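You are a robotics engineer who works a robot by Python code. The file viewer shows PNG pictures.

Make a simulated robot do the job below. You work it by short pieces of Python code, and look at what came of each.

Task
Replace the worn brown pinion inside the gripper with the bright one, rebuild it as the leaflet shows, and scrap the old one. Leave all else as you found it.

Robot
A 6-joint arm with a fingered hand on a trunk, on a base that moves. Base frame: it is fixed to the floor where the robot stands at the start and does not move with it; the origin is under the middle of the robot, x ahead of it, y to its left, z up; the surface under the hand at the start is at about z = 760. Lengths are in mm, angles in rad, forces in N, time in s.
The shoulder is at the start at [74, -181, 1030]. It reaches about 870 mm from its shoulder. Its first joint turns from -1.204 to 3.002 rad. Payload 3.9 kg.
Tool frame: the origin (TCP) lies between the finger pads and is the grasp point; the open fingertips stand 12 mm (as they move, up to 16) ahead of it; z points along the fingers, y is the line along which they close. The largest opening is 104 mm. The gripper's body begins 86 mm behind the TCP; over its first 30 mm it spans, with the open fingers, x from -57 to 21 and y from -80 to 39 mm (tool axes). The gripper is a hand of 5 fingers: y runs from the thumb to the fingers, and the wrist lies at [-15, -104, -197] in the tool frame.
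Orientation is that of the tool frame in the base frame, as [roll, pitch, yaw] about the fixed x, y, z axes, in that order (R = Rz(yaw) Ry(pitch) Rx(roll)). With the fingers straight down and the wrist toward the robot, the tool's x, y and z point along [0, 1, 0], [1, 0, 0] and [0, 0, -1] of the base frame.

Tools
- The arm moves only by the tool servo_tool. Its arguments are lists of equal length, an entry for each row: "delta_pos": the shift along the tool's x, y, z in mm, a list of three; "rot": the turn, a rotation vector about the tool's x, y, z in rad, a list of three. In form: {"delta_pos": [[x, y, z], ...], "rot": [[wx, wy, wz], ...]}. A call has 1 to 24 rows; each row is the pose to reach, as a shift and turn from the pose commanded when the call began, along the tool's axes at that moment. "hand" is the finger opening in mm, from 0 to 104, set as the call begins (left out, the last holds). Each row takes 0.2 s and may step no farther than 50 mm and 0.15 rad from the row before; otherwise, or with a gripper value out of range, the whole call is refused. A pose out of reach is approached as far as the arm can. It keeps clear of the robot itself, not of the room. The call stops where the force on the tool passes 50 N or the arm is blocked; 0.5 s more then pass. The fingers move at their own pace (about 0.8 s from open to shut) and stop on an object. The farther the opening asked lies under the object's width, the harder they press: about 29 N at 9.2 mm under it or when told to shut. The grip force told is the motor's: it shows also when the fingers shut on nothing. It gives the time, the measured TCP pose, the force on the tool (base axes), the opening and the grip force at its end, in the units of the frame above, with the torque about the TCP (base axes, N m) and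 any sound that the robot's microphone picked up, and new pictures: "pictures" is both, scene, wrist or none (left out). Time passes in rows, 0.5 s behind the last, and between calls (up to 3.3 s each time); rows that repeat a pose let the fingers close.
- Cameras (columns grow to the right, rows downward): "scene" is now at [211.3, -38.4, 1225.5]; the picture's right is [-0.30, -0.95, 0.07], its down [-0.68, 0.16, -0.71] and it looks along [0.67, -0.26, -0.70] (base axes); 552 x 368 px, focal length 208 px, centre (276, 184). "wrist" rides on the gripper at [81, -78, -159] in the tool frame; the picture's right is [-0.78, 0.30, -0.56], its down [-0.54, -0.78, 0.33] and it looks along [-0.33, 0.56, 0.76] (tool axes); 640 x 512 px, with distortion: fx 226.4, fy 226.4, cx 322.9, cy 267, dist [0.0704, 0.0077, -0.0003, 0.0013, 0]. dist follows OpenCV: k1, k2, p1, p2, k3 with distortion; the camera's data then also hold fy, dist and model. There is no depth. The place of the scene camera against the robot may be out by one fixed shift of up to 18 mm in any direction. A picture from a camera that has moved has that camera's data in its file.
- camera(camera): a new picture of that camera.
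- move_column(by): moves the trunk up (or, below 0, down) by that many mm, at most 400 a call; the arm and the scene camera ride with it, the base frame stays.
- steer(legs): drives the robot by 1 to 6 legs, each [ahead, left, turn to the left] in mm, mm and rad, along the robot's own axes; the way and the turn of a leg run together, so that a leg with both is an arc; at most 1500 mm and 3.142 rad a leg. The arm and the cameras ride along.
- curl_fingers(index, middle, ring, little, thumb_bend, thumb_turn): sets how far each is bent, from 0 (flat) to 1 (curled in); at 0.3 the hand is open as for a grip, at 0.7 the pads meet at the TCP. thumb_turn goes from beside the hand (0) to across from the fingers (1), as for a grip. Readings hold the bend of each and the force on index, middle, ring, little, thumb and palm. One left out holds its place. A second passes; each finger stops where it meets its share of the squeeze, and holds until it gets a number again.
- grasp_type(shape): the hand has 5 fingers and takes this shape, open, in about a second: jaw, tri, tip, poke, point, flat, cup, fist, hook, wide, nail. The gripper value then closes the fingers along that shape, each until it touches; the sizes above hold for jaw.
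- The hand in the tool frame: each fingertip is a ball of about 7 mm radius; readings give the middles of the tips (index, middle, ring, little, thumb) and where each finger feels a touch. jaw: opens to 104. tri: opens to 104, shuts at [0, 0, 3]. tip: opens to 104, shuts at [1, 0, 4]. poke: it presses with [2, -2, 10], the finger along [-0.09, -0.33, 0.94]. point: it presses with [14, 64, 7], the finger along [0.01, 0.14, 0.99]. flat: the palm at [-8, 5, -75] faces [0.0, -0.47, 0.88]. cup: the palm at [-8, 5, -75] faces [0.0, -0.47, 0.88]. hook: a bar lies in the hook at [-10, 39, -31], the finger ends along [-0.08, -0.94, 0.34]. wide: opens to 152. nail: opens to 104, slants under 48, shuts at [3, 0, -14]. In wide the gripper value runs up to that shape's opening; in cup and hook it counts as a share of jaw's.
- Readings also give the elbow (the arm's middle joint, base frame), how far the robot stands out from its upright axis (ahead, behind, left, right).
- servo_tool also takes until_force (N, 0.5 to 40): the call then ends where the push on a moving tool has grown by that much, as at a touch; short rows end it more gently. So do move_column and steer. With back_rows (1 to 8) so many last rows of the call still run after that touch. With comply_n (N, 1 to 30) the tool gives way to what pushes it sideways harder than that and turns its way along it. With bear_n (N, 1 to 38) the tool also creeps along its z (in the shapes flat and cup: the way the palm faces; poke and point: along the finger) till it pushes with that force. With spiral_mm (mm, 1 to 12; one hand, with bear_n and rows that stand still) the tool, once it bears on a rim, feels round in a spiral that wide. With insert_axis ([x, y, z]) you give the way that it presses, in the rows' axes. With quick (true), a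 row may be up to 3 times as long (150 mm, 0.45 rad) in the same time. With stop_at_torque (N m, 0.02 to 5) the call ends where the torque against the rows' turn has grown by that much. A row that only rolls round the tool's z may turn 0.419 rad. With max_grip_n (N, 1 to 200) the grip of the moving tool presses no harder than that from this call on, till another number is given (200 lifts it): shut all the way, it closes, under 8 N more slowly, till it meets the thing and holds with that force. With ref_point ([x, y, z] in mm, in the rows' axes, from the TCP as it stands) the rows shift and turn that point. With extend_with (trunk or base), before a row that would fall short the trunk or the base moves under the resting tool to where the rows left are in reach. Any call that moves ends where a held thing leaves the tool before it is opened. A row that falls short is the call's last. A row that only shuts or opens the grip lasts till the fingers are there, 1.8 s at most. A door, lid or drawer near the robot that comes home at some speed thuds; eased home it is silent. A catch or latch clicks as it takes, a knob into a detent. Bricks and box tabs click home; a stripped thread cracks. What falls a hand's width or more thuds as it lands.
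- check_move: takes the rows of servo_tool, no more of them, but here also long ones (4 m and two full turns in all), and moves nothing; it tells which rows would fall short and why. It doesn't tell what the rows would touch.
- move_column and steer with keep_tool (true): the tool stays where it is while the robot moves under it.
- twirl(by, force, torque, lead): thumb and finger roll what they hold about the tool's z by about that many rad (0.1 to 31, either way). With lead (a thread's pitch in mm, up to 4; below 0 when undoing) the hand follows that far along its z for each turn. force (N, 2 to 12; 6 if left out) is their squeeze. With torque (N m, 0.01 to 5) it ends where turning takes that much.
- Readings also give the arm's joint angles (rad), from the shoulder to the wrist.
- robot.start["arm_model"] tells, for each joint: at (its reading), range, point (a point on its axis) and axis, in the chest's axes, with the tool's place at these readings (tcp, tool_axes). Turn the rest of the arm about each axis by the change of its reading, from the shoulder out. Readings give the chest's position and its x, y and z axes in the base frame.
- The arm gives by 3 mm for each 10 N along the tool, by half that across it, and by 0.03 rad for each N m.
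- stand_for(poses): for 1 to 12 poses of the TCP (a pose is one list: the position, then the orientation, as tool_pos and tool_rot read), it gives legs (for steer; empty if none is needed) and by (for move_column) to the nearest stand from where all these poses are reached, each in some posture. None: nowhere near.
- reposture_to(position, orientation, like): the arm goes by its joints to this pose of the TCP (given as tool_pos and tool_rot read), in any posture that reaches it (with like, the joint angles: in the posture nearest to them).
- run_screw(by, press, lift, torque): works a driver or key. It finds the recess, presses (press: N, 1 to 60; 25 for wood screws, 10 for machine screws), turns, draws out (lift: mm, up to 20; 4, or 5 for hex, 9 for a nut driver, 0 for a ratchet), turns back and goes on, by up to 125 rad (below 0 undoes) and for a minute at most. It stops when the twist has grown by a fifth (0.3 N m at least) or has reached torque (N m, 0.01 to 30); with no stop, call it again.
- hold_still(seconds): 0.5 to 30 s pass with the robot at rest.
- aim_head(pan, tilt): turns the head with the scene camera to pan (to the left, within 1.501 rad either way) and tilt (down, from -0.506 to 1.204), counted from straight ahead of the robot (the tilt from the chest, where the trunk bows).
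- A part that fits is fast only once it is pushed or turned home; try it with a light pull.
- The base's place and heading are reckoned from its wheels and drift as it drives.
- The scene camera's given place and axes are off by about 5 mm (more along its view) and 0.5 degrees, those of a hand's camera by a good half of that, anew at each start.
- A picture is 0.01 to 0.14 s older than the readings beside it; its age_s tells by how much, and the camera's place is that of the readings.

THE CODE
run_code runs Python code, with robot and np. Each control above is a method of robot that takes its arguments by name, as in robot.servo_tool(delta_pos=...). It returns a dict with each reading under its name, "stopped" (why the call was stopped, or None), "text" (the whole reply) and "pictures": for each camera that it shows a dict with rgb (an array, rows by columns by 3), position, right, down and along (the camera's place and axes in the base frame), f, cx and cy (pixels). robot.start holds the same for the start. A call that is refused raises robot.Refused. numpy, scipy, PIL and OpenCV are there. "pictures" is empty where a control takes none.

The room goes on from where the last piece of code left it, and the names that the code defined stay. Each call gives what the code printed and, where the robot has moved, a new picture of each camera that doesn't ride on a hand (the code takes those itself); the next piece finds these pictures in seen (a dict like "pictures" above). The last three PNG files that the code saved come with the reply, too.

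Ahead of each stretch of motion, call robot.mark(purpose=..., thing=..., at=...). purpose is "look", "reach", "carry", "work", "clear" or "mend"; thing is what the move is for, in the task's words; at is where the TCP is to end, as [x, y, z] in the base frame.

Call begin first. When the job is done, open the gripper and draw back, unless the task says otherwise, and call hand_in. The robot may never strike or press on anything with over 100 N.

Request:
begin()

```text
The code runs in /workdir/runs/start0.
time_s: 0.0
tool_pos: [509.7, -504.4, 937.8]
tool_rot: [-3.142, -0.001, 1.57]
force: [0.2, -0.6, -0.3]
moment: [0.01, -0.01, -0.01]
grip_width: 103.8
grasp_force: 0.0
shape: jaw
bend: [0.3, 0.3, 0.3, 0.3, 0.3, 0.97]
finger forces: [0.0, 0.1, 0.0, 0.0, 0.0, 0.0]
fingertips: [[5.8, 57.8, 3.3], [-11.4, 58.9, 3.5], [-27.9, 58.8, 0.2], [-43.6, 57.4, -19.3], [-0.2, -59.1, 2.1]]
joint angles: [0.663, 1.433, 0.0, 1.847, 1.374, -1.388, 0.278]
elbow: [119.0, -508.1, 997.2]
trunk travel left (down, up): [-150.0, 307.0]
robot x, y, heading: [-0.9, 0.0, 0.002]
stands out: [587.0, 284.0, 284.0, 578.0]
chest position: [36.7, -4.9, 1038.8]
chest axes: [[0.9695, 0.001, -0.245], [0.0, 1.0, 0.0042], [0.245, -0.0041, 0.9695]]
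head pan, tilt: [-0.312, 0.539]
at 0 s; pictures: scene
```

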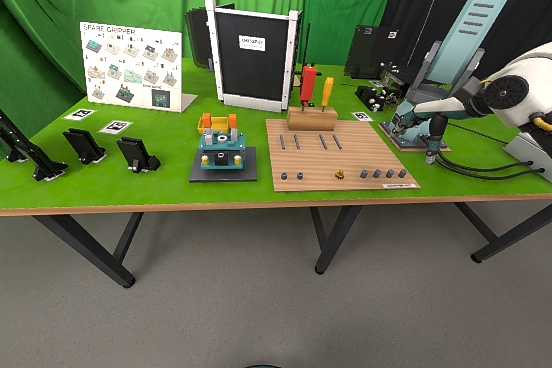

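```python
from PIL import Image
import cv2, os
print(robot.start.keys())
print(robot.start.get('text'))
print(robot.start['arm_model'])
for k,p in robot.start['pictures'].items():
    print(k,{a:b for a,b in p.items() if a!='rgb'})
p=robot.start['pictures']['scene']
Image.fromarray(p['rgb']).resize((552*3,368*3),Image.LANCZOS).save('s0.png')
r=robot.camera(camera='wrist')
w=r['pictures']['wrist']
print({a:b for a,b in w.items() if a!='rgb'})
Image.fromarray(w['rgb']).resize((1280,1024),Image.LANCZOS).save('w0.png')
```

```text
dict_keys(['stopped', 'text', 'time_s', 'tool_pos', 'tool_rot', 'force', 'moment', 'grip_width', 'grasp_force', 'shape', 'bend', 'finger forces', 'fingertips', 'joint angles', 'elbow', 'trunk travel left (down, up)', 'robot x, y, heading', 'stands out', 'chest position', 'chest axes', 'head pan, tilt', 'pictures', 'arm_model'])
time_s: 0.0
tool_pos: [509.7, -504.4, 937.8]
tool_rot: [-3.142, -0.001, 1.57]
force: [0.2, -0.6, -0.3]
moment: [0.01, -0.01, -0.01]
grip_width: 103.8
grasp_force: 0.0
shape: jaw
bend: [0.3, 0.3, 0.3, 0.3, 0.3, 0.97]
finger forces: [0.0, 0.1, 0.0, 0.0, 0.0, 0.0]
fingertips: [[5.8, 57.8, 3.3], [-11.4, 58.9, 3.5], [-27.9, 58.8, 0.2], [-43.6, 57.4, -19.3], [-0.2, -59.1, 2.1]]
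joint angles: [0.663, 1.433, 0.0, 1.847, 1.374, -1.388, 0.278]
elbow: [119.0, -508.1, 997.2]
trunk travel left (down, up): [-150.0, 307.0]
robot x, y, heading: [-0.9, 0.0, 0.002]
stands out: [587.0, 284.0, 284.0, 578.0]
chest position: [36.7, -4.9, 1038.8]
chest axes: [[0.9695, 0.001, -0.245], [0.0, 1.0, 0.0042], [0.245, -0.0041, 0.9695]]
head pan, tilt: [-0.312, 0.539]
{'at': [0.66253, 1.43309, 0.0, 1.84708, 1.37323, -1.38789, 0.27681], 'range': [[-1.15192, 2.96706], [-0.40143, 2.56563], [0.0, 0.0], [0.03491, 2.51327], [-2.86234, 2.86234], [-2.00713, 2.00713], [-3.00197, 3.00197]], 'point': [[37.6, -107.3, 1.1], [37.6, -177.0, 1.4], [45.8, -275.4, -8.9], [88.7, -504.9, -14.6], [168.8, -507.0, 47.7], [330.6, -510.3, 189.4], [373.5, -510.6, 155.0]], 'axis': [[-0.001, -1.0, 0.0041], [-0.7873, -0.0017, -0.6166], [0.0, 0.0, 0.0], [-0.6109, -0.1334, 0.7804], [0.7346, 0.2719, 0.6216], [0.1695, -0.9607, 0.22], [0.7797, -0.0058, -0.6261]], 'slides': [False, False, False, False, False, False, False], 'tcp': [480.4, -496.7, 23.8], 'tool_axes': [[0.0017, 1.0, -0.0071], [0.9693, 0.0001, 0.2459], [0.2459, -0.0073, -0.9693]]}
scene {'position': array([ 211.3,  -38.4, 1225.5]), 'right': array([-0.2973, -0.9521,  0.0712]), 'down': array([-0.6841,  0.1604, -0.7116]), 'along': array([ 0.6661, -0.2603, -0.699 ]), 'f': 207.8, 'cx': 276.0, 'cy': 184.0, 'age_s': 0.033}
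wrist {'position': array([ 432.8, -423.4, 1098.4]), 'right': array([ 0.2973, -0.7765,  0.5555]), 'down': array([-0.7772, -0.5348, -0.3316]), 'along': array([ 0.5547, -0.3332, -0.7625]), 'f': 226.4, 'cx': 322.9, 'cy': 267.0, 'fy': 226.4, 'dist': array([ 0.0704,  0.0077, -0.0003,  0.0013,  0.    ]), 'model': 'radial', 'age_s': 0.034}
{'position': array([ 432.8, -423.4, 1098.4]), 'right': array([ 0.2973, -0.7765,  0.5555]), 'down': array([-0.7772, -0.5348, -0.3316]), 'along': array([ 0.5547, -0.3332, -0.7625]), 'f': 226.4, 'cx': 322.9, 'cy': 267.0, 'fy': 226.4, 'dist': array([ 0.0704,  0.0077, -0.0003,  0.0013,  0.    ]), 'model': 'radial', 'age_s': 0.034}
at 0 s; pictures: s0.png, w0.png
```

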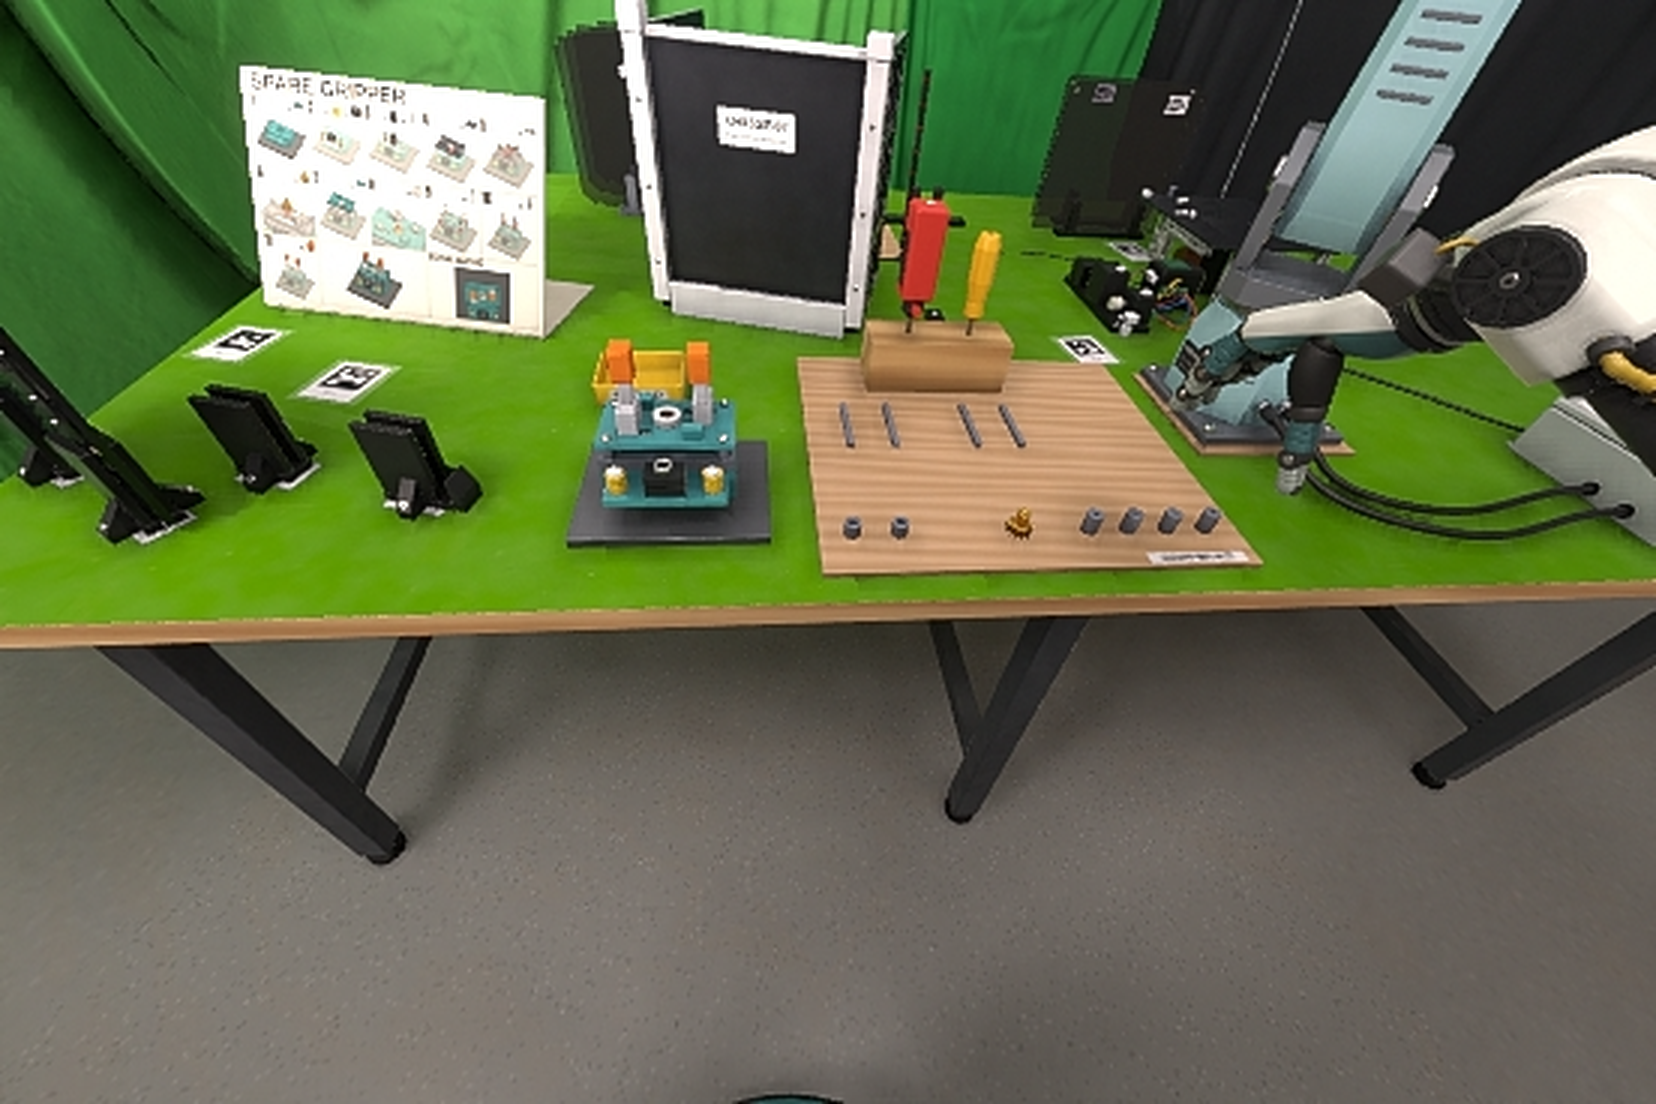

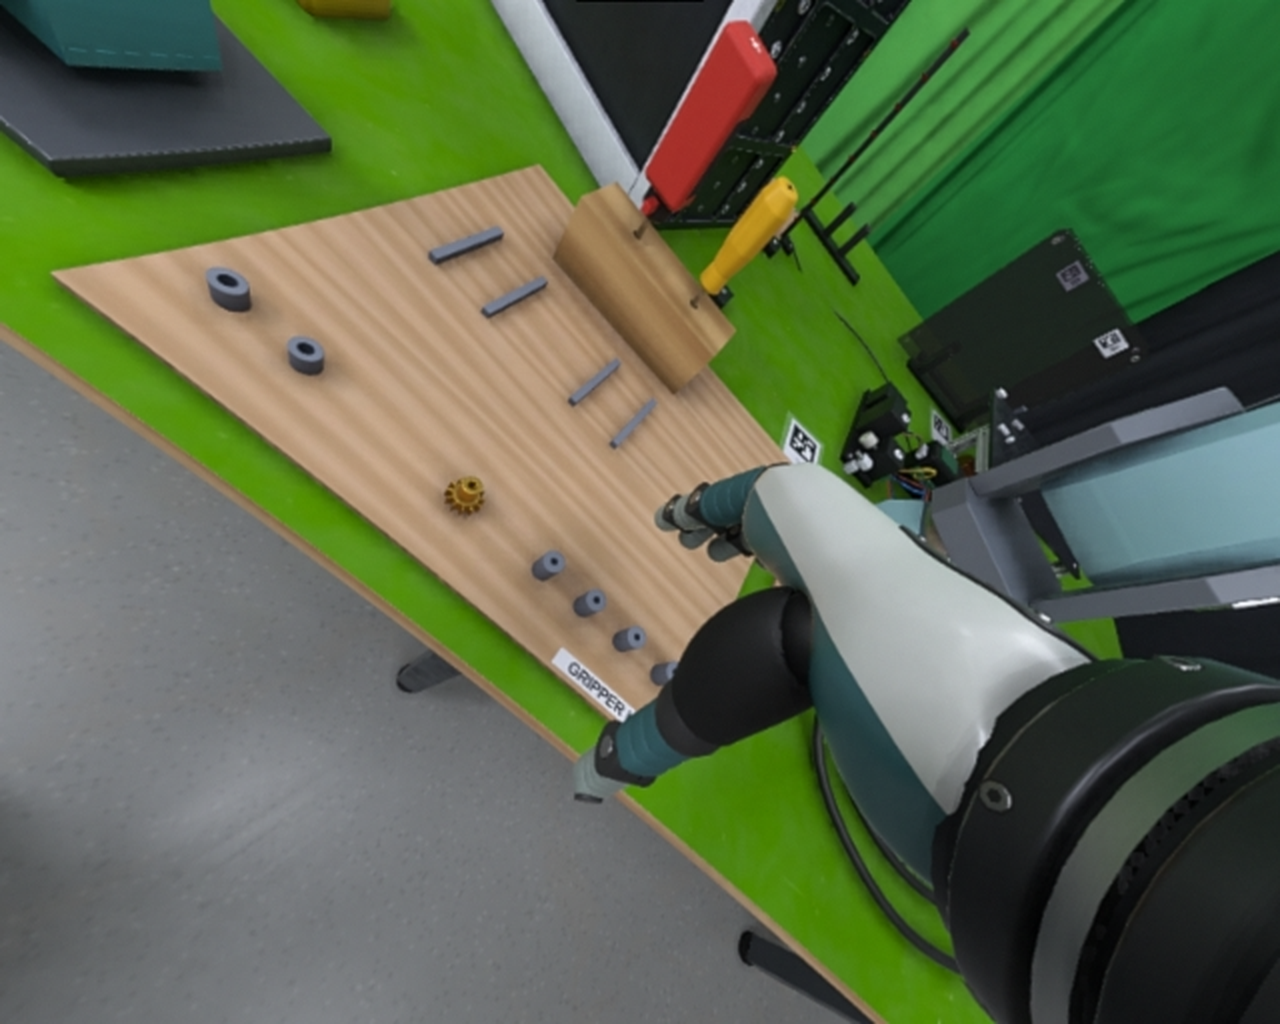

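```python
from scipy.spatial.transform import Rotation as Rot
def avg(cam,n=8):
    ps=[robot.camera(camera=cam)['pictures'][cam] for _ in range(n)]
    p=dict(ps[-1]); p['rgb']=np.mean([q['rgb'].astype(float) for q in ps],0).round().astype(np.uint8)
    return p
def crop(p,box,s,name):
    im=Image.fromarray(p['rgb']).crop(box)
    im=im.resize((int(im.width*s),int(im.height*s)),Image.BICUBIC); im.save(name); return im
def ray(p,u,v):
    if 'dist' in p:
        K=np.array([[p['f'],0,p['cx']],[0,p['fy'],p['cy']],[0,0,1.]])
        x,y=cv2.undistortPointsIter(np.array([[[u,v]]],float),K,np.array(p['dist'],float),None,None,(3,50,1e-9))[0,0]
    else:
        x,y=(u-p['cx'])/p['f'],(v-p['cy'])/p['f']
    d=np.array(p['along'])+x*np.array(p['right'])+y*np.array(p['down'])
    return np.array(p['position'],float),d/np.linalg.norm(d)
def onz(p,u,v,z):
    o,d=ray(p,u,v); return o+d*(z-o[2])/d[2]
def proj(p,X):
    X=np.atleast_2d(np.array(X,float))-np.array(p['position'])
    z=X@p['along']; x=X@p['right']/z; y=X@p['down']/z
    if 'dist' in p:
        k1,k2,p1,p2,k3=p['dist']; r2=x*x+y*y; f=1+k1*r2+k2*r2*r2+k3*r2**3
        x,y=x*f+2*p1*x*y+p2*(r2+2*x*x), y*f+p1*(r2+2*y*y)+2*p2*x*y
    return np.c_[p['cx']+p['f']*x,p['cy']+p.get('fy',p['f'])*y]
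def tri(obs):
    A=np.zeros((3,3));b=np.zeros(3);L=[]
    for p,u,v in obs:
        o,d=ray(p,u,v);M=np.eye(3)-np.outer(d,d);A+=M;b+=M@o;L.append((o,M))
    X=np.linalg.solve(A,b)
    return X,[round(float(np.linalg.norm(M@(X-o))),2) for o,M in L]
S0=avg('scene'); W0=avg('wrist')
crop(S0,(72,14,200,120),10,'a.png')
crop(S0,(180,100,270,190),12,'b.png')
crop(S0,(255,55,430,200),8,'c.png')
print(tri([(S0,1019/3-.5,516/3-.5),(W0,468/2,488/2)]))
print(tri([(S0,851/3-.5,521/3-.5),(W0,226/2,279/2)]))
print(tri([(S0,823/3-.5,573/3-.5),(W0,53/2,272/2)]))
print(tri([(S0,770/3-.5,540/3-.5),(W0,52/2,162/2)]))
for n,(u,v,z) in dict(leafL=(267,305,760),leafR=(545,338,760),grip=(667,415,860),bin=(650,390,760),edge=(800,600,760)).items(): print(n,onz(S0,u/3,v/3,z))
```

```text
(array([ 607.93685242, -411.61576969,  801.86517606]), [12.19, 12.19])
(array([ 650.89505616, -237.46752685,  789.6079329 ]), [12.6, 12.6])
(array([ 604.50309662, -193.75537856,  771.73946945]), [10.91, 10.91])
(array([ 661.22494742, -152.58197475,  772.90119181]), [10.85, 10.85])
leafL [1376.86311433  477.235473    760.        ]
leafR [1201.37590518   73.2862217   760.        ]
grip [793.24144856 -70.75360778 860.        ]
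bin [1020.3025342  -64.6434461  760.       ]
edge [ 596.72940721 -164.57636697  760.        ]
at 0 s; pictures: a.png, b.png, c.png
```

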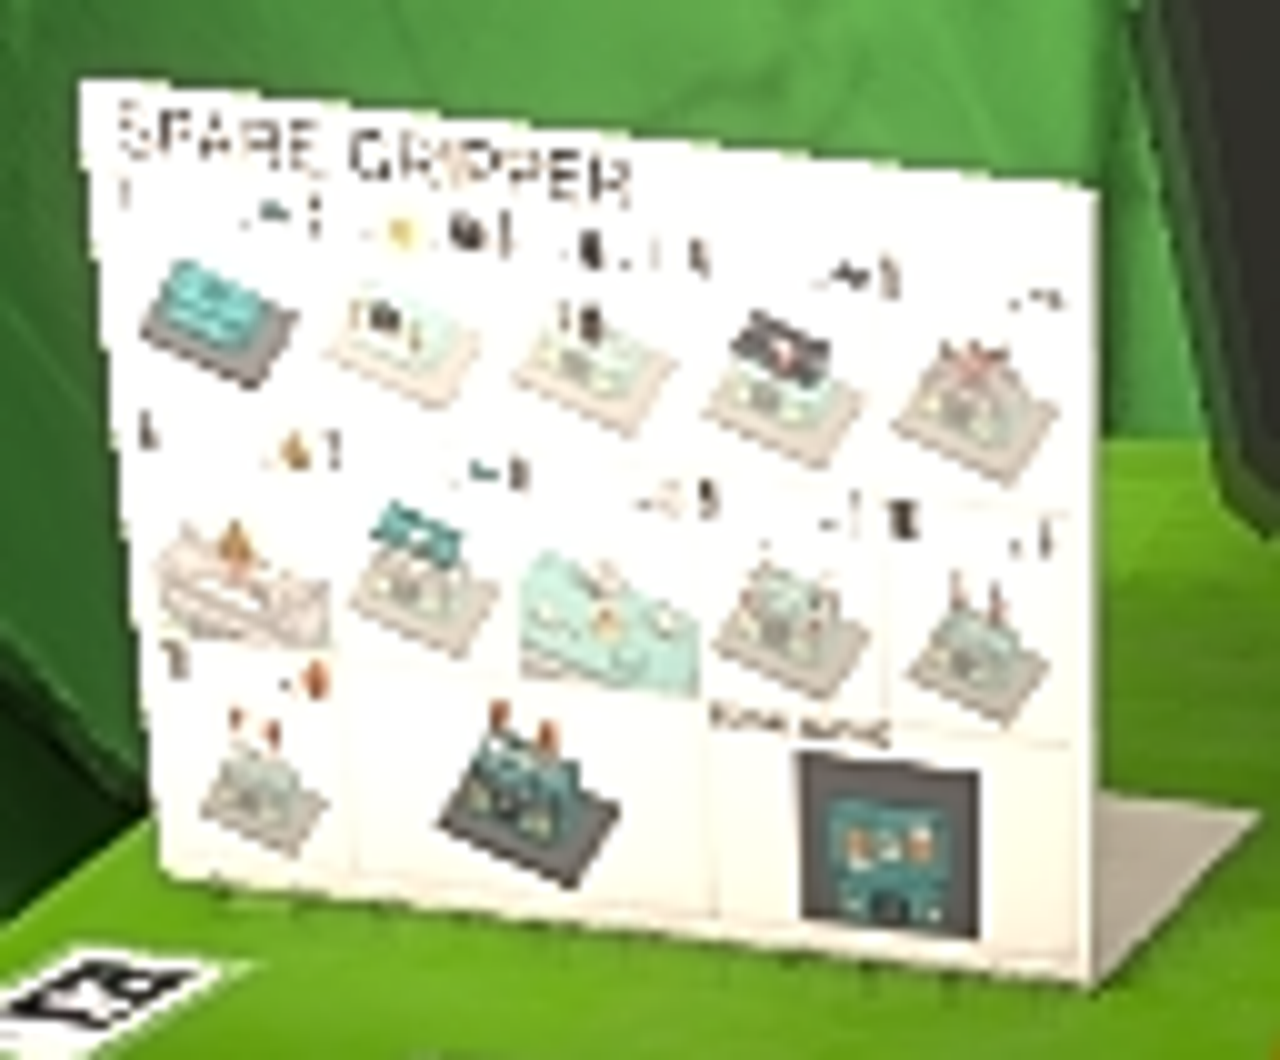

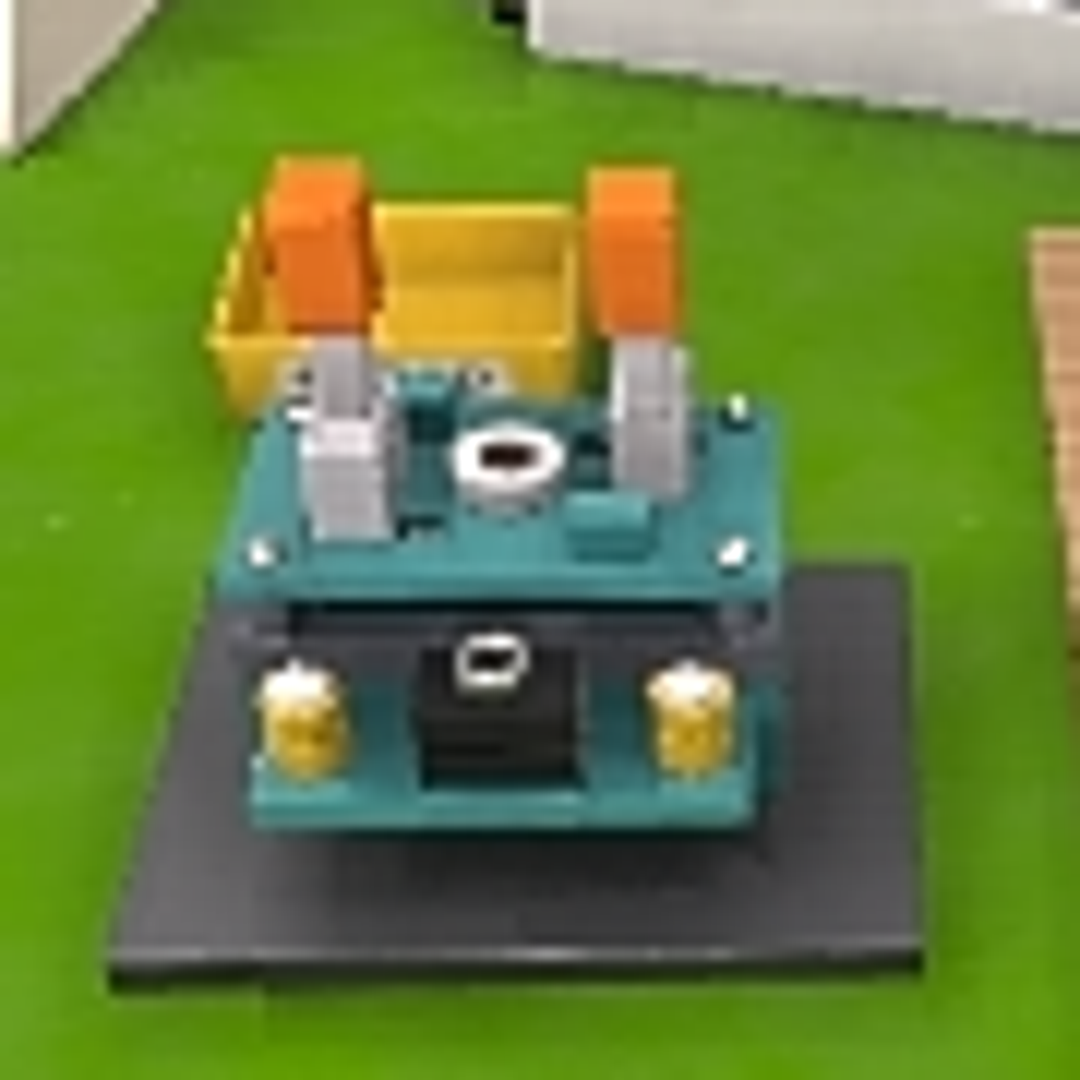

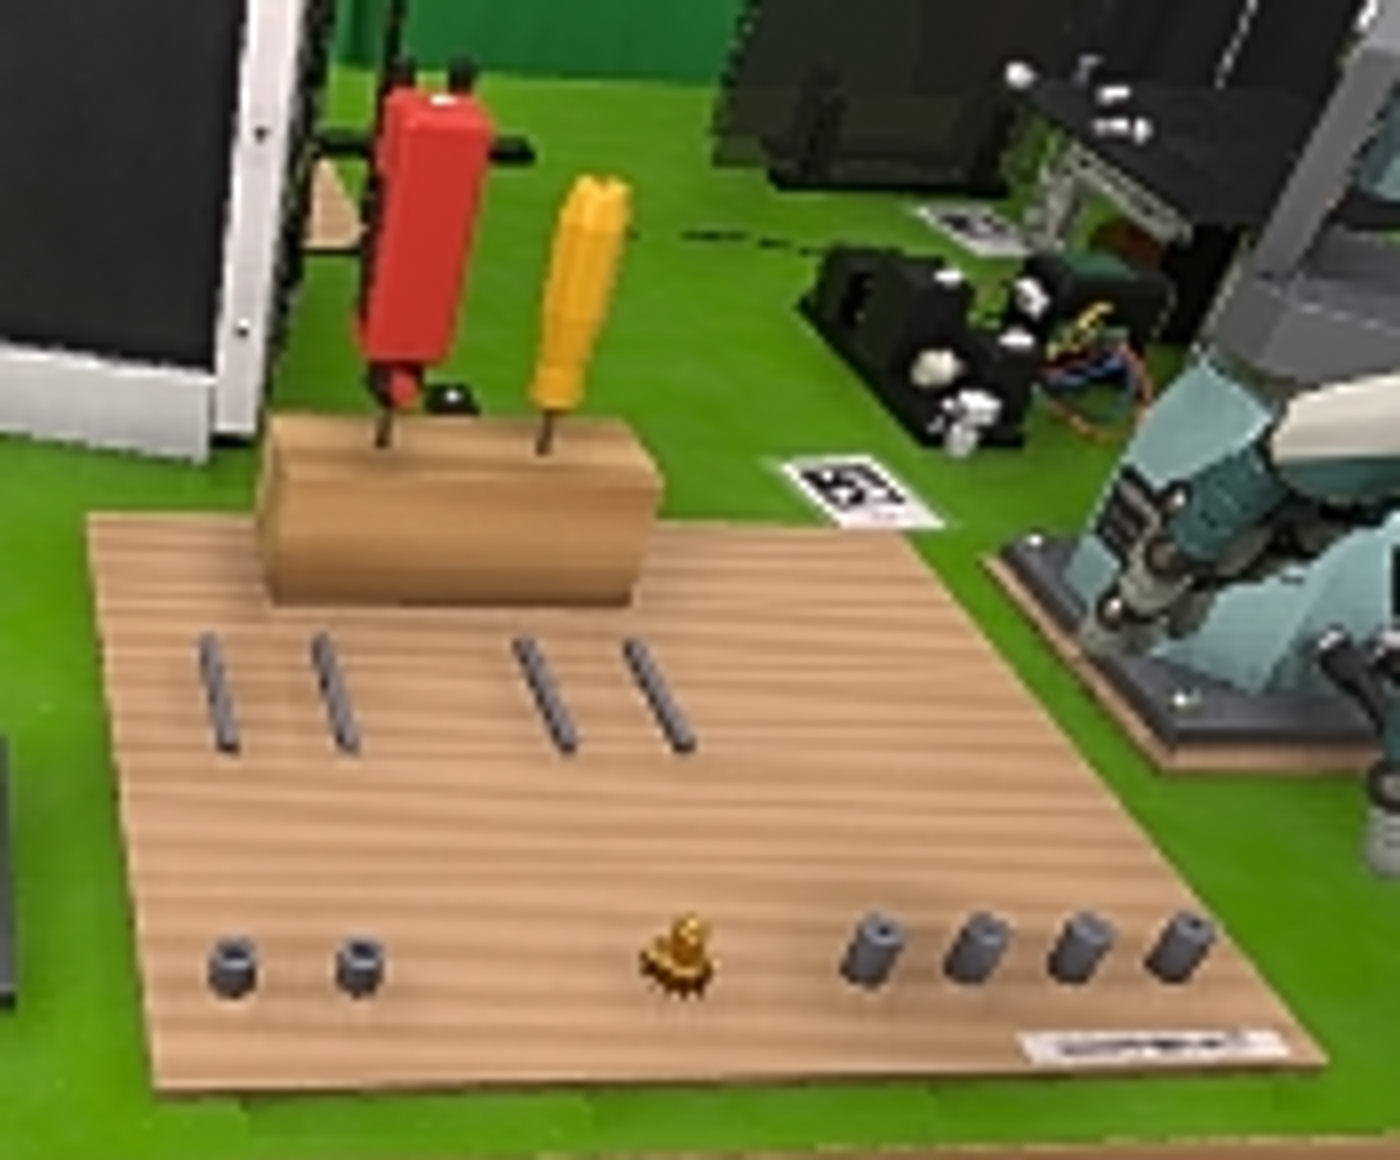

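```python
print(os.cpu_count())
from scipy.optimize import least_squares
AM=robot.start['arm_model']
Q0=np.array(AM['at']); PT=np.array(AM['point']); AX=np.array(AM['axis']); RNG=np.array(AM['range'])
TA=np.array(AM['tool_axes']).T
u_,s_,vt_=np.linalg.svd(TA); TA=u_@vt_
def fk(q):
    R=np.eye(3); t=np.zeros(3); pts=[]
    for i in range(7):
        pts.append(R@PT[i]+t)
        if i==2: continue
        Ri=Rot.from_rotvec(AX[i]/np.linalg.norm(AX[i])*(q[i]-Q0[i])).as_matrix()
        t=R@(PT[i]-Ri@PT[i])+t; R=R@Ri
    return R@np.array(AM['tcp'])+t, R@TA, np.array(pts)
def chest(r): return np.array(r['chest position']), np.array(r['chest axes']).T
def Rof(r): return Rot.from_euler('xyz',r['tool_rot']).as_matrix()
c,C=chest(robot.start)
p_,R_,pts=fk(robot.start['joint angles']); print(C@p_+c, (C@R_).round(3)); print((pts@C.T+c).round())
IDX=[0,1,3,4,5,6]
def ik(P,R,c,C,q0):
    Pc=C.T@(np.array(P,float)-c); Rc=C.T@R
    def f(x):
        q=np.zeros(7); q[IDX]=x; p,r,_=fk(q)
        return np.r_[p-Pc,200*Rot.from_matrix(r@Rc.T).as_rotvec()]
    x0=np.clip(np.array(q0)[IDX],RNG[IDX,0]+1e-3,RNG[IDX,1]-1e-3)
    s=least_squares(f,x0,bounds=(RNG[IDX,0],RNG[IDX,1]),max_nfev=60)
    q=np.zeros(7); q[IDX]=s.x
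    return q,np.linalg.norm(s.fun)
def Rdown(yaw=0.,tilt=0.):
    # yaw 0: tool y along base +x
    R=np.array([[0,1,0],[1,0,0],[0,0,-1.]]).T
    return Rot.from_euler('z',yaw).as_matrix()@R@Rot.from_euler('x',tilt).as_matrix()
# scene camera shift from the wrist picture
pairs=[((1019/3-.5,516/3-.5),(468/2,488/2)),((851/3-.5,521/3-.5),(226/2,279/2)),((823/3-.5,573/3-.5),(53/2,272/2)),((770/3-.5,540/3-.5),(52/2,162/2)),((798/3-.5,357/3-.5),(540/2,165/2)),((930/3-.5,201/3-.5),(757/2,44/2))]
for a,b in pairs: print(onz(S0,*a,765).round(),onz(W0,*b,765).round(), tri([(S0,*a),(W0,*b)]))
```

```text
2
[ 508.30128173 -501.02211097  942.20891533] [[ 0.001  1.     0.001]
 [ 1.    -0.001 -0.002]
 [-0.002  0.001 -1.   ]]
[[  73. -112. 1030.]
 [  73. -182. 1030.]
 [  79. -280. 1018.]
 [ 119. -510. 1001.]
 [ 212. -512. 1042.]
 [ 404. -516. 1139.]
 [ 437. -516. 1096.]]
[ 659. -444.  765.] [ 615. -415.  765.] (array([ 607.93685242, -411.61576969,  801.86517606]), [12.19, 12.19])
[ 694. -249.  765.] [ 653. -231.  765.] (array([ 650.89505616, -237.46752685,  789.6079329 ]), [12.6, 12.6])
[ 624. -195.  765.] [ 596. -197.  765.] (array([ 604.50309662, -193.75537856,  771.73946945]), [10.91, 10.91])
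[ 684. -154.  765.] [ 654. -155.  765.] (array([ 661.22494742, -152.58197475,  772.90119181]), [10.85, 10.85])
[1075. -291.  765.] [1011. -288.  765.] (array([1035.06663622, -283.01506523,  768.89547981]), [15.25, 15.25])
[1834. -853.  765.] [1955. -395.  765.] (array([ 962.78702494, -415.44496099,  997.19554773]), [14.64, 14.64])
at 0 s; pictures: none, as the robot has not moved
```

```python
# common points: (scene 3x px),(wrist 2x px), z known or None
cp=[((823,573),(53,272),764),((798,357),(540,165),764),((770,540),(52,162),None),((767,440),(331,141),None),((851,521),(226,279),None),((900,521),(306,348),None),
    ((1022,512),(470,484),None),((1097,512),(554,561),None),((1135,512),(596,600),None),((1173,512),(637,636),None),((932,202),(757,44),None),((990,236),(786,187),None),
    ((1003,391),(675,392),764),((868,391),(554,257),764)]
def shifted(p,x):
    q=dict(p); Rr=Rot.from_rotvec(x[3:6]).as_matrix()
    q['position']=np.array(p['position'])+x[:3]
    for k in('right','down','along'): q[k]=Rr@np.array(p[k])
    return q
def res(x):
    S=shifted(S0,x); out=[]
    for a,b,z in cp:
        a=(a[0]/3-.5,a[1]/3-.5); b=(b[0]/2-.25,b[1]/2-.25)
        X,_=tri([(S,*a),(W0,*b)])
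        out+=list(proj(S,X)[0]-a)+list(proj(W0,X)[0]-b)
        if z: out.append((X[2]-z)/4)
    return np.r_[out,x[:3]/12,x[3:]/0.009]
s=least_squares(res,np.zeros(6)); print(s.x.round(3),np.abs(s.fun).max())
S0c=shifted(S0,s.x); SX0=s.x
for a,b,z in cp: print(tri([(S0c,a[0]/3-.5,a[1]/3-.5),(W0,b[0]/2-.25,b[1]/2-.25)]))
for n,(u,v,z) in dict(leafL=(267,305,760),leafR=(545,338,760),grip=(667,415,880),bin=(650,390,760),edge=(800,600,760),edgeL=(100,627,760),edgeR=(1600,583,760),legfoot=(388,850,0),legfoot2=(962,812,0)).items(): print(n,onz(S0c,u/3-.5,v/3-.5,z).round())
```

```text
[-4.408e+00 -7.703e+00 -1.886e+01  8.000e-03  9.000e-03 -5.000e-03] 1.5717064453250762
(array([ 598.22317201, -193.97160939,  761.00782675]), [0.28, 0.28])
(array([1018.84799615, -285.54851442,  761.18255997]), [0.44, 0.44])
(array([ 653.88573883, -154.08471727,  763.67900425]), [0.96, 0.96])
(array([ 817.50729959, -190.97719595,  766.55686039]), [0.93, 0.93])
(array([ 645.11304156, -238.01335696,  777.89111482]), [0.67, 0.67])
(array([ 634.40716993, -288.19165409,  777.33982155]), [0.23, 0.23])
(array([ 607.42938197, -414.91365851,  787.06600998]), [0.45, 0.45])
(array([ 588.73800519, -495.18966509,  787.40765987]), [0.06, 0.06])
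(array([ 580.52802512, -539.80105797,  784.90695689]), [0.52, 0.52])
(array([ 573.29714034, -586.26593958,  781.75046339]), [0.53, 0.53])
(array([ 927.51293029, -413.86341787,  990.29017835]), [0.31, 0.31])
(array([ 910.55583665, -490.28489275,  957.10773292]), [0.58, 0.58])
(array([ 861.05900575, -536.46210072,  769.80894755]), [0.89, 0.89])
(array([ 908.25102277, -354.18273823,  762.8429888 ]), [0.47, 0.47])
leafL [1315.  444.  760.]
leafR [1143.   61.  760.]
grip [719. -73. 880.]
bin [971. -69. 760.]
edge [ 571. -163.  760.]
edgeL [686. 405. 760.]
edgeR [  379. -1012.   760.]
legfoot [810. 505.   0.]
legfoot2 [ 585. -523.    0.]
at 0 s; pictures: none, as the robot has not moved
```

```python
th=np.radians(-12.2); RT=Rot.from_euler('z',th).as_matrix()
for n,(u,v,z) in dict(tealplate1=(1137,372,760),tealplate2=(1195,453,760),tealplate3=(1352,453,760),boardR=(1262,566,760),boardRfar=(1100,360,760),cab1=(672,314,760),cab2=(842,338,760),cab3=(863,332,760),blk=(480,500,760),leafL=(267,305,760),leafR=(545,338,760),binNL=(592,392,800),binFR=(685,352,800)).items(): print(n,(RT.T@onz(S0c,u/3-.5,v/3-.5,z)).round())
tg={'grip0':((718,80,900),0),'grip90':((718,80,900),90),'grip-90':((718,80,900),-90),'grip45':((718,80,900),45),'screw':((718,80,1080),0),'bin':((963,137,860),0),'bin30':((963,137,860),30),'drv':((994,-208,960),0),'drvup':((994,-208,1050),0),'h1':((680,-100,790),0),'h1_90':((680,-100,790),90),'pin':((680,-277,780),0),'h4':((685,-452,1000),0),'rail':((850,-130,790),0),'rail90':((850,-130,790),90)}
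rng=np.random.default_rng(0)
def ikbest(P,R,c,C,q0=Q0,n=0):
    best=ik(P,R,c,C,q0)
    for i in range(n):
        if best[1]<1: break
        b=ik(P,R,c,C,rng.uniform(RNG[:,0],RNG[:,1]))
        if b[1]<best[1]: best=b
    return best
for base in [(270,50),(270,130),(290,200)]:
    print(base)
    for n,(P,yaw) in tg.items():
        q,e=ikbest(np.array(P)-[*base,0],Rdown(np.radians(yaw)),c,C,n=2)
        print('  ',n,round(e,1),q.round(2),(C@fk(q)[2][3]+c+[*base,0]).round())
```

```text
tealplate1 [1029. -580.  760.]
tealplate2 [ 822. -563.  760.]
tealplate3 [ 821. -788.  760.]
boardR [ 622. -531.  760.]
boardRfar [1065. -535.  760.]
cab1 [1192.  128.  760.]
cab2 [1122. -136.  760.]
cab3 [1143. -172.  760.]
blk [742. 288. 760.]
leafL [1191.  712.  760.]
leafR [1104.  301.  760.]
binNL [891. 192. 800.]
binFR [992.  90. 800.]
(270, 50)
   grip0 89.1 [ 0.68 -0.4   0.    2.38  2.86  2.01  2.94] [499.  -3. 766.]
   grip90 100.5 [ 0.82  0.01  0.    2.26  1.39 -2.01 -0.36] [ 549. -134.  769.]
   grip-90 239.7 [ 0.    2.57  0.    2.32 -0.62  0.45 -1.29] [ 440. -312. 1292.]
   grip45 88.5 [ 0.85  0.07  0.    2.22 -2.28  2.01 -3.  ] [ 557. -155.  776.]
   screw 189.2 [ 1.21  0.35  0.    2.51  1.36 -2.01  1.16] [ 615. -245.  877.]
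   bin 76.9 [ 1.57 -0.4   0.    0.63 -0.06 -1.48  0.31] [646.  -3. 984.]
   bin30 33.4 [ 1.33 -0.21  0.    1.   -2.86  1.5   2.8 ] [644. -62. 906.]
   drv 0.0 [ 1.49  0.06  0.    1.16  0.05 -1.76 -0.02] [ 666. -152.  953.]
   drvup 0.0 [ 1.74  0.06  0.    0.96  0.04 -1.8  -0.03] [ 675. -150. 1034.]
   h1 28.3 [ 0.46 -0.4   0.    2.51 -0.32 -2.01 -0.3 ] [438.  -3. 739.]
   h1_90 12.2 [ 0.58  0.47  0.    2.36  1.47 -2.01 -0.54] [ 469. -281.  761.]
   pin 26.2 [ 0.06  1.19  0.    2.51  0.7  -1.42  0.87] [ 350. -439.  904.]
   h4 38.0 [ 0.84  1.58  0.    1.85  1.6  -1.65  0.27] [ 367. -463. 1049.]
   rail 0.0 [ 0.8  -0.19  0.    1.93 -0.2  -1.83 -0.07] [539. -68. 769.]
   rail90 1.3 [ 1.08  0.33  0.    1.19 -2.18  2.01  1.76] [ 595. -238.  841.]
(270, 130)
   grip0 73.2 [ 0.68  0.05  0.    2.47 -2.86  2.01 -2.95] [509. -67. 743.]
   grip90 52.0 [ 0.91  0.21  0.    1.91 -1.89  2.01  2.42] [ 566. -122.  794.]
   grip-90 192.6 [ 0.04  2.57  0.    2.24 -0.8   0.64 -1.16] [ 429. -232. 1296.]
   grip45 36.6 [ 0.87  0.21  0.    2.18 -2.25  2.01  3.  ] [ 557. -121.  785.]
   screw 145.4 [ 1.25  0.56  0.    2.51  1.45 -2.01  1.17] [ 596. -229.  906.]
   bin 36.2 [ 1.31 -0.4   0.    1.12 -0.25 -1.62  0.19] [624.  77. 908.]
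   bin30 2.2 [ 1.26 -0.4   0.    1.24 -0.05 -1.66 -0.27] [618.  77. 895.]
   drv 0.0 [ 1.53  0.22  0.    1.06  0.18 -1.71 -0.11] [ 662. -124.  969.]
   drvup 0.0 [ 1.8   0.2   0.    0.82  0.12 -1.73 -0.14] [ 668. -117. 1055.]
   h1 22.8 [ 0.45 -0.2   0.    2.51 -0.27 -2.01 -0.22] [438.  12. 718.]
   h1_90 0.0 [ 0.55  0.84  0.    2.25  1.68 -1.8  -0.68] [ 438. -298.  828.]
   pin 60.8 [ 0.11  1.34  0.    2.31  0.88 -1.36  0.77] [ 363. -374.  952.]
   h4 21.0 [ 0.85  1.57  0.    1.15 -1.56  1.61  2.72] [ 368. -383. 1047.]
   rail 0.0 [ 0.78  0.13  0.    1.96  0.13 -1.84  0.05] [536. -95. 763.]
   rail90 10.3 [-0.74  2.57  0.    1.38  0.35  1.01  0.89] [ 591. -232. 1158.]
(290, 200)
   grip0 50.0 [ 0.82  0.58  0.    2.43 -2.29  2.01 -2.52] [ 540. -163.  815.]
   grip90 31.3 [ 0.89  0.48  0.    2.34  1.7  -2.01 -0.26] [ 562. -136.  813.]
   grip-90 123.7 [ 0.69 -0.4   0.    2.47  1.9   2.01 -2.71] [522. 147. 769.]
   grip45 39.0 [ 0.81  0.46  0.    2.51  1.3  -2.01  0.28] [ 547. -129.  795.]
   screw 105.9 [ 1.3   0.78  0.    2.51  1.58 -2.01  1.19] [ 583. -215.  941.]
   bin 5.0 [ 1.16 -0.4   0.    1.41 -0.37 -1.7   0.07] [622. 147. 867.]
   bin30 0.0 [ 1.19 -0.29  0.    1.45  0.04 -1.79 -0.32] [637. 111. 867.]
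   drv 0.0 [ 1.54  0.36  0.    1.04  0.29 -1.71 -0.18] [669. -99. 974.]
   drvup 0.0 [ 1.83  0.32  0.    0.77  0.19 -1.73 -0.23] [ 677.  -87. 1064.]
   h1 39.7 [ 0.18  1.09  0.    2.51  0.82 -1.56  0.79] [ 383. -275.  875.]
   h1_90 0.0 [ 0.31  1.41  0.    2.17  2.   -1.35 -0.99] [ 397. -308.  978.]
   pin 83.3 [ 0.13  1.56  0.    1.51 -1.5   1.11  3.  ] [ 393. -313. 1024.]
   h4 10.7 [ 0.9   1.57  0.    0.9  -1.58  1.61  2.47] [ 387. -313. 1049.]
   rail 0.0 [ 0.68  0.47  0.    2.02  0.47 -1.76  0.2 ] [ 515. -131.  775.]
   rail90 21.2 [ 0.95  0.61  0.    1.53  1.36 -2.01 -1.15] [ 562. -172.  844.]
at 0 s; pictures: none, as the robot has not moved
```

```python
def pose6(P,R): return list(map(float,P))+list(map(float,Rot.from_matrix(R).as_euler('xyz')))
keys=['grip0','screw','bin','drv','h1','pin','h4','rail','grip90']
r=robot.stand_for(poses=[pose6(RT@np.array(tg[k][0]),RT@Rdown(np.radians(tg[k][1]))) for k in keys]); print(r['text'])
r=robot.stand_for(poses=[pose6(RT@np.array(tg[k][0]),RT@Rdown(np.radians(tg[k][1]))) for k in keys if k not in('bin','grip90')]); print(r['text'])
for base,dz,pitch in [((200,130),200,0.245),((200,200),200,0.245),((250,200),300,0.245),((250,200),300,0.0),((200,130),300,0.1)]:
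    print(base,dz,pitch); out=[]
    Cc=Rot.from_euler('y',pitch).as_matrix(); cc=c+[0,0,dz]
    for n,(P,yaw) in tg.items():
        q,e=ikbest(np.array(P)-[*base,0],Rdown(np.radians(yaw)),cc,Cc,n=1)
        out.append(f'{n}:{e:.0f}')
    print('   ',' '.join(out))
```

```text
legs: None
by: None
legs: None
by: None
(200, 130) 200 0.245
    grip0:59 grip90:26 grip-90:97 grip45:0 screw:75 bin:0 bin30:2 drv:2 drvup:0 h1:0 h1_90:0 pin:0 h4:18 rail:0 rail90:14
(200, 200) 200 0.245
    grip0:15 grip90:21 grip-90:14 grip45:0 screw:34 bin:0 bin30:0 drv:18 drvup:14 h1:0 h1_90:0 pin:0 h4:0 rail:0 rail90:29
(250, 200) 300 0.245
    grip0:14 grip90:0 grip-90:10 grip45:0 screw:23 bin:0 bin30:0 drv:0 drvup:0 h1:0 h1_90:0 pin:0 h4:8 rail:0 rail90:30
(250, 200) 300 0.0
    grip0:13 grip90:0 grip-90:8 grip45:0 screw:32 bin:0 bin30:0 drv:0 drvup:0 h1:0 h1_90:0 pin:0 h4:0 rail:0 rail90:33
(200, 130) 300 0.1
    grip0:45 grip90:0 grip-90:78 grip45:0 screw:65 bin:28 bin30:31 drv:17 drvup:3 h1:0 h1_90:0 pin:0 h4:0 rail:0 rail90:45
at 0 s; pictures: scene
```

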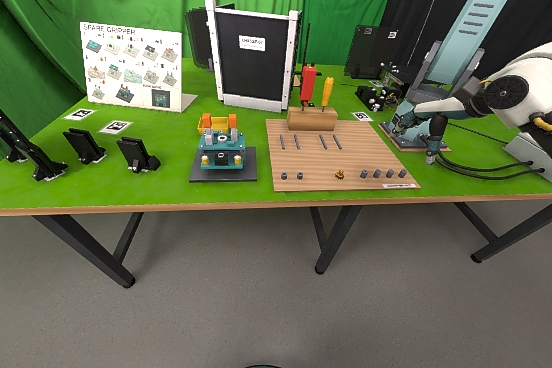

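```python
AXn=np.array([a/np.linalg.norm(a) if np.linalg.norm(a)>0 else a for a in AX])
def skew(a): return np.array([[0,-a[2],a[1]],[a[2],0,-a[0]],[-a[1],a[0],0]])
KS=[skew(a) for a in AXn]; KS2=[k@k for k in KS]; TCP0=np.array(AM['tcp'])
def fkb(Q):
    N=len(Q); R=np.tile(np.eye(3),(N,1,1)); t=np.zeros((N,3)); pts=[];axs=[]
    for j,i in enumerate(IDX):
        pts.append(R@PT[i]+t); axs.append(R@AXn[i])
        a=Q[:,j]-Q0[i]
        Ri=np.eye(3)+np.sin(a)[:,None,None]*KS[i]+(1-np.cos(a))[:,None,None]*KS2[i]
        t=np.einsum('nij,nj->ni',R,PT[i]-Ri@PT[i])+t; R=R@Ri
    return R@TCP0+t,R@TA,np.stack(pts,1),np.stack(axs,1)
LO=RNG[IDX,0]; HI=RNG[IDX,1]
def ikb(Pc,Rc,Q,it=40,m=0.03):
    Q=Q.copy()
    for k in range(it):
        p,R,pts,axs=fkb(Q)
        e=np.c_[Pc-p,200*Rot.from_matrix(Rc@R.transpose(0,2,1)).as_rotvec()]
        J=np.concatenate([np.cross(axs,p[:,None]-pts),200*axs],2).transpose(0,2,1)
        H=J.transpose(0,2,1)@J+np.eye(6)*(400 if k<it-10 else 20)
        d=np.linalg.solve(H,np.einsum('nij,ni->nj',J,e)[...,None])[...,0]
        d*=np.minimum(1,0.4/np.maximum(1e-9,np.abs(d).max(1)))[:,None]
        Q=np.clip(Q+d,LO+m,HI-m)
    p,R,_,_=fkb(Q)
    e=np.c_[Pc-p,200*Rot.from_matrix(Rc@R.transpose(0,2,1)).as_rotvec()]
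    return Q,np.linalg.norm(e,axis=1)
SEEDS=np.array([Q0[IDX],[0.8,0.3,1.7,0.3,-1.5,0],[0.3,0.9,2.0,0.9,-1.2,0.3]])
def reach(Ps,Rs,c,C,seeds=SEEDS):
    Ps=np.array(Ps,float); Rs=np.array(Rs)
    Pc=(Ps-c)@C; Rc=C.T@Rs; n=len(Ps)
    Q,e=ikb(np.tile(Pc,(len(seeds),1)),np.tile(Rc,(len(seeds),1,1)),np.repeat(seeds,n,0))
    e=e.reshape(len(seeds),n); Q=Q.reshape(len(seeds),n,6); b=np.argmin(np.maximum(e,0.5),0)
    return Q[b,range(n)],e[b,range(n)]
def rmap(z,yaw,c,C):
    xs=np.arange(900,299,-50); ys=np.arange(200,-801,-50)
    Ps=[(x,y,z) for x in xs for y in ys]
    Q,e=reach(Ps,[Rdown(np.radians(yaw))]*len(Ps),c,C)
    return [''.join('#' if v<1 else '.' for v in row) for row in e.reshape(len(xs),len(ys))],xs
for dz,pitch in [(150,0.245),(300,0.245),(300,0.0)]:
    Cc=Rot.from_euler('y',pitch).as_matrix(); cc=c+[0,0,dz]
    cases=[(780,0),(900,0),(1080,0),(900,45),(900,90),(900,-45)]
    ms=[rmap(z,y,cc,Cc) for z,y in cases]
    print('dz',dz,'pitch',pitch,cases,' cols y=200..-800')
    for i,x in enumerate(ms[0][1]): print(x,' | '.join(m[0][i] for m in ms))
```

```text
dz 150 pitch 0.245 [(780, 0), (900, 0), (1080, 0), (900, 45), (900, 90), (900, -45)]  cols y=200..-800
900 ..................... | ..................... | ..................... | ..................... | ..................... | .....................
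850 ..................... | ..................... | ..................... | ..................... | ..................... | .....................
800 ..................... | .....#####........... | ......####........... | ..................... | ..................... | .....................
750 ....########......... | .....########........ | .....########........ | ...#######........... | ..................... | ......########.......
700 .....#########....... | ......#########...... | ......#########...... | ....#########........ | ..................... | .......#########.....
650 ......##########..... | ......##########..... | ......##########..... | .....#########....... | ...########.......... | .......##########....
600 .......##########.... | .......##########.... | ............#####.... | .....##########...... | ..................... | ........###########..
550 .......###########... | .......###########... | ............######... | ......##########..... | ..................... | ........###########..
500 .......###########... | ........#####...###.. | ...........##...###.. | ........#########.... | ..................... | .........###########.
450 ........###########.. | ........###.......#.. | ..........#.......#.. | ........###....###... | .........#####....... | .........####......##
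400 ........####.....##.. | ...................#. | ...................#. | .......#.........#... | ........########..... | .........##.........#
350 ........###.......##. | ..................... | ..................... | ..................#.. | ........##......#.... | .....................
300 ...................#. | ....................# | ..................... | ..................#.. | ..................... | .....................
dz 300 pitch 0.245 [(780, 0), (900, 0), (1080, 0), (900, 45), (900, 90), (900, -45)]  cols y=200..-800
900 ..................... | ..................... | ..................... | ..................... | ..................... | .....................
850 ..................... | ..................... | ..................... | ..................... | ..................... | .....................
800 ..................... | ..................... | .....######.......... | ..................... | ..................... | .....................
750 ..................... | .....######.......... | .....#########....... | ..................... | ..................... | .........#...........
700 ......####........... | .....#########....... | ......#########...... | ...########.......... | ..................... | ......########.......
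650 .....########........ | ......#########...... | ......###########.... | ....#########........ | ....####............. | .......#########.....
600 .....##########...... | ......##########..... | .......###########... | .....#########....... | ...########.......... | .......##########....
550 ......##########..... | .......##########.... | .......###########... | .....##########...... | ....#########........ | ........##########...
500 ......###########.... | .......###########... | ........#####....##.. | ......##########..... | ....##########....... | ........###########..
450 .......##########.... | ........###########.. | ..........#.......##. | ......###########.... | .....#.########...... | .........###########.
400 .......###########... | ........#####...###.. | ...................#. | ......###########.... | .......#########..... | .........###########.
350 .......###########... | ........####......#.. | ..................... | .......####....###... | .......##########.... | .........#####.....##
300 .......###########... | ........###........#. | ....................# | ........##.......#... | .......#####.####.... | .........####.......#
dz 300 pitch 0.0 [(780, 0), (900, 0), (1080, 0), (900, 45), (900, 90), (900, -45)]  cols y=200..-800
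900 ..................... | ..................... | ..................... | ..................... | ..................... | .....................
850 ..................... | ..................... | ..................... | ..................... | ..................... | .....................
800 ..................... | ..................... | .....######.......... | ..................... | ..................... | .....................
750 ..................... | .....######.......... | .....#########....... | ..................... | ..................... | .....................
700 .......###........... | .....#########....... | ......#########...... | ...########.......... | ..................... | ......########.......
650 .....########........ | ......#########...... | ......###########.... | ....#########........ | ....####............. | .......#########.....
600 .....#########....... | ......##########..... | .......###########... | .....#########....... | ...########.......... | .......##########....
550 ......##########..... | .......##########.... | .......###########... | .....##########...... | ....#########........ | ........##########...
500 ......##########..... | .......###########... | ........#####....##.. | ......##########..... | ....##########....... | ........###########..
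450 .......##########.... | ........###########.. | .........##.......##. | ......###########.... | .....##########...... | .........###########.
400 .......###########... | ........######.####.. | ...................#. | ......###########.... | .......#########..... | .........###########.
350 .......###########... | ........####......#.. | ..................... | ......######...###... | .......##########.... | .........#####.....##
300 .......###########... | ........###........#. | ....................# | .......###......##... | .......##########.... | .........####......##
at 0 s; pictures: none, as the robot has not moved
```

```python
tasks={'g0':([(690,130,880),(690,30,880),(750,130,880),(750,30,960),(690,130,960)],[0]),
'g90':([(690,130,880),(690,30,880),(750,130,880),(750,30,960),(690,130,960)],[90]),
'scr':([(690,130,1060),(690,30,1060),(750,130,1100),(750,30,1100),(690,130,1100)],[-20,0,20,40,60]),
'bin':([(950,140,860),(950,140,950)],[0,20,40,60]),
'drv':([(994,-208,950),(994,-208,1040)],[0]),
'drv2':([(994,-286,930),(994,-286,1000)],[-20,0,20]),
'h':([(680,-100,790),(680,-150,790),(850,-130,790),(850,-300,790)],[0]),
'h90':([(680,-100,790),(680,-150,790),(850,-130,790)],[90]),
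'pin':([(680,-277,780)],[0,30]),
'sh':([(680,-360,980),(680,-452,980),(680,-452,1030)],[-40,-20,0,20,40])}
def evalbase(bx,by,h,cc,Cc):
    Rb=Rot.from_euler('z',np.radians(h)).as_matrix(); Ps=[];Rs=[];tag=[]
    for n,(P,ys) in tasks.items():
        for y in ys:
            for p in P: Ps.append(Rb.T@(np.array(p)-[bx,by,0])); Rs.append(Rdown(np.radians(y-h))); tag.append((n,y))
    Q,e=reach(Ps,Rs,cc,Cc,SEEDS[1:])
    out={}
    for n,(P,ys) in tasks.items(): out[n]=min(max(e[i] for i,t in enumerate(tag) if t==(n,y)) for y in ys)
    return out
Cc=Rot.from_euler('y',0.1).as_matrix(); cc=c+[-20,0,290]; L=[]
for bx in (200,240,280):
  for by in (100,160,220,280):
    for h in (-24,-12,0,12,24):
        o=evalbase(bx,by,h,cc,Cc); L.append((sum(o.values()),bx,by,h,o))
L.sort(key=lambda a:a[0])
for l in L[:14]: print(l[1:4],' '.join(f'{k}:{v:.0f}' for k,v in l[4].items()))
```

```text
(280, 220, 12) g0:70 g90:0 scr:48 bin:0 drv:0 drv2:0 h:0 h90:38 pin:0 sh:59
(240, 220, 12) g0:19 g90:0 scr:10 bin:0 drv:4 drv2:47 h:5 h90:75 pin:0 sh:58
(200, 160, 12) g0:86 g90:0 scr:48 bin:0 drv:24 drv2:52 h:0 h90:72 pin:0 sh:27
(200, 220, 12) g0:0 g90:0 scr:0 bin:0 drv:53 drv2:82 h:46 h90:104 pin:0 sh:33
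(200, 160, 24) g0:0 g90:0 scr:14 bin:0 drv:0 drv2:39 h:0 h90:70 pin:0 sh:204
(280, 280, 12) g0:0 g90:0 scr:79 bin:0 drv:0 drv2:49 h:42 h90:79 pin:0 sh:84
(240, 160, 24) g0:7 g90:0 scr:62 bin:0 drv:0 drv2:0 h:0 h90:5 pin:0 sh:266
(200, 100, 24) g0:46 g90:0 scr:12 bin:0 drv:0 drv2:0 h:0 h90:31 pin:0 sh:253
(240, 160, 12) g0:149 g90:13 scr:74 bin:0 drv:0 drv2:5 h:0 h90:38 pin:0 sh:90
(280, 220, 24) g0:16 g90:20 scr:113 bin:0 drv:0 drv2:0 h:0 h90:6 pin:0 sh:227
(280, 280, 0) g0:57 g90:28 scr:54 bin:0 drv:29 drv2:61 h:41 h90:81 pin:0 sh:36
(240, 280, 12) g0:0 g90:0 scr:15 bin:0 drv:49 drv2:88 h:71 h90:108 pin:0 sh:58
(240, 220, 24) g0:0 g90:0 scr:94 bin:0 drv:0 drv2:31 h:0 h90:70 pin:0 sh:220
(200, 100, 12) g0:196 g90:3 scr:61 bin:6 drv:3 drv2:28 h:0 h90:53 pin:0 sh:73
at 0 s; pictures: none, as the robot has not moved
```

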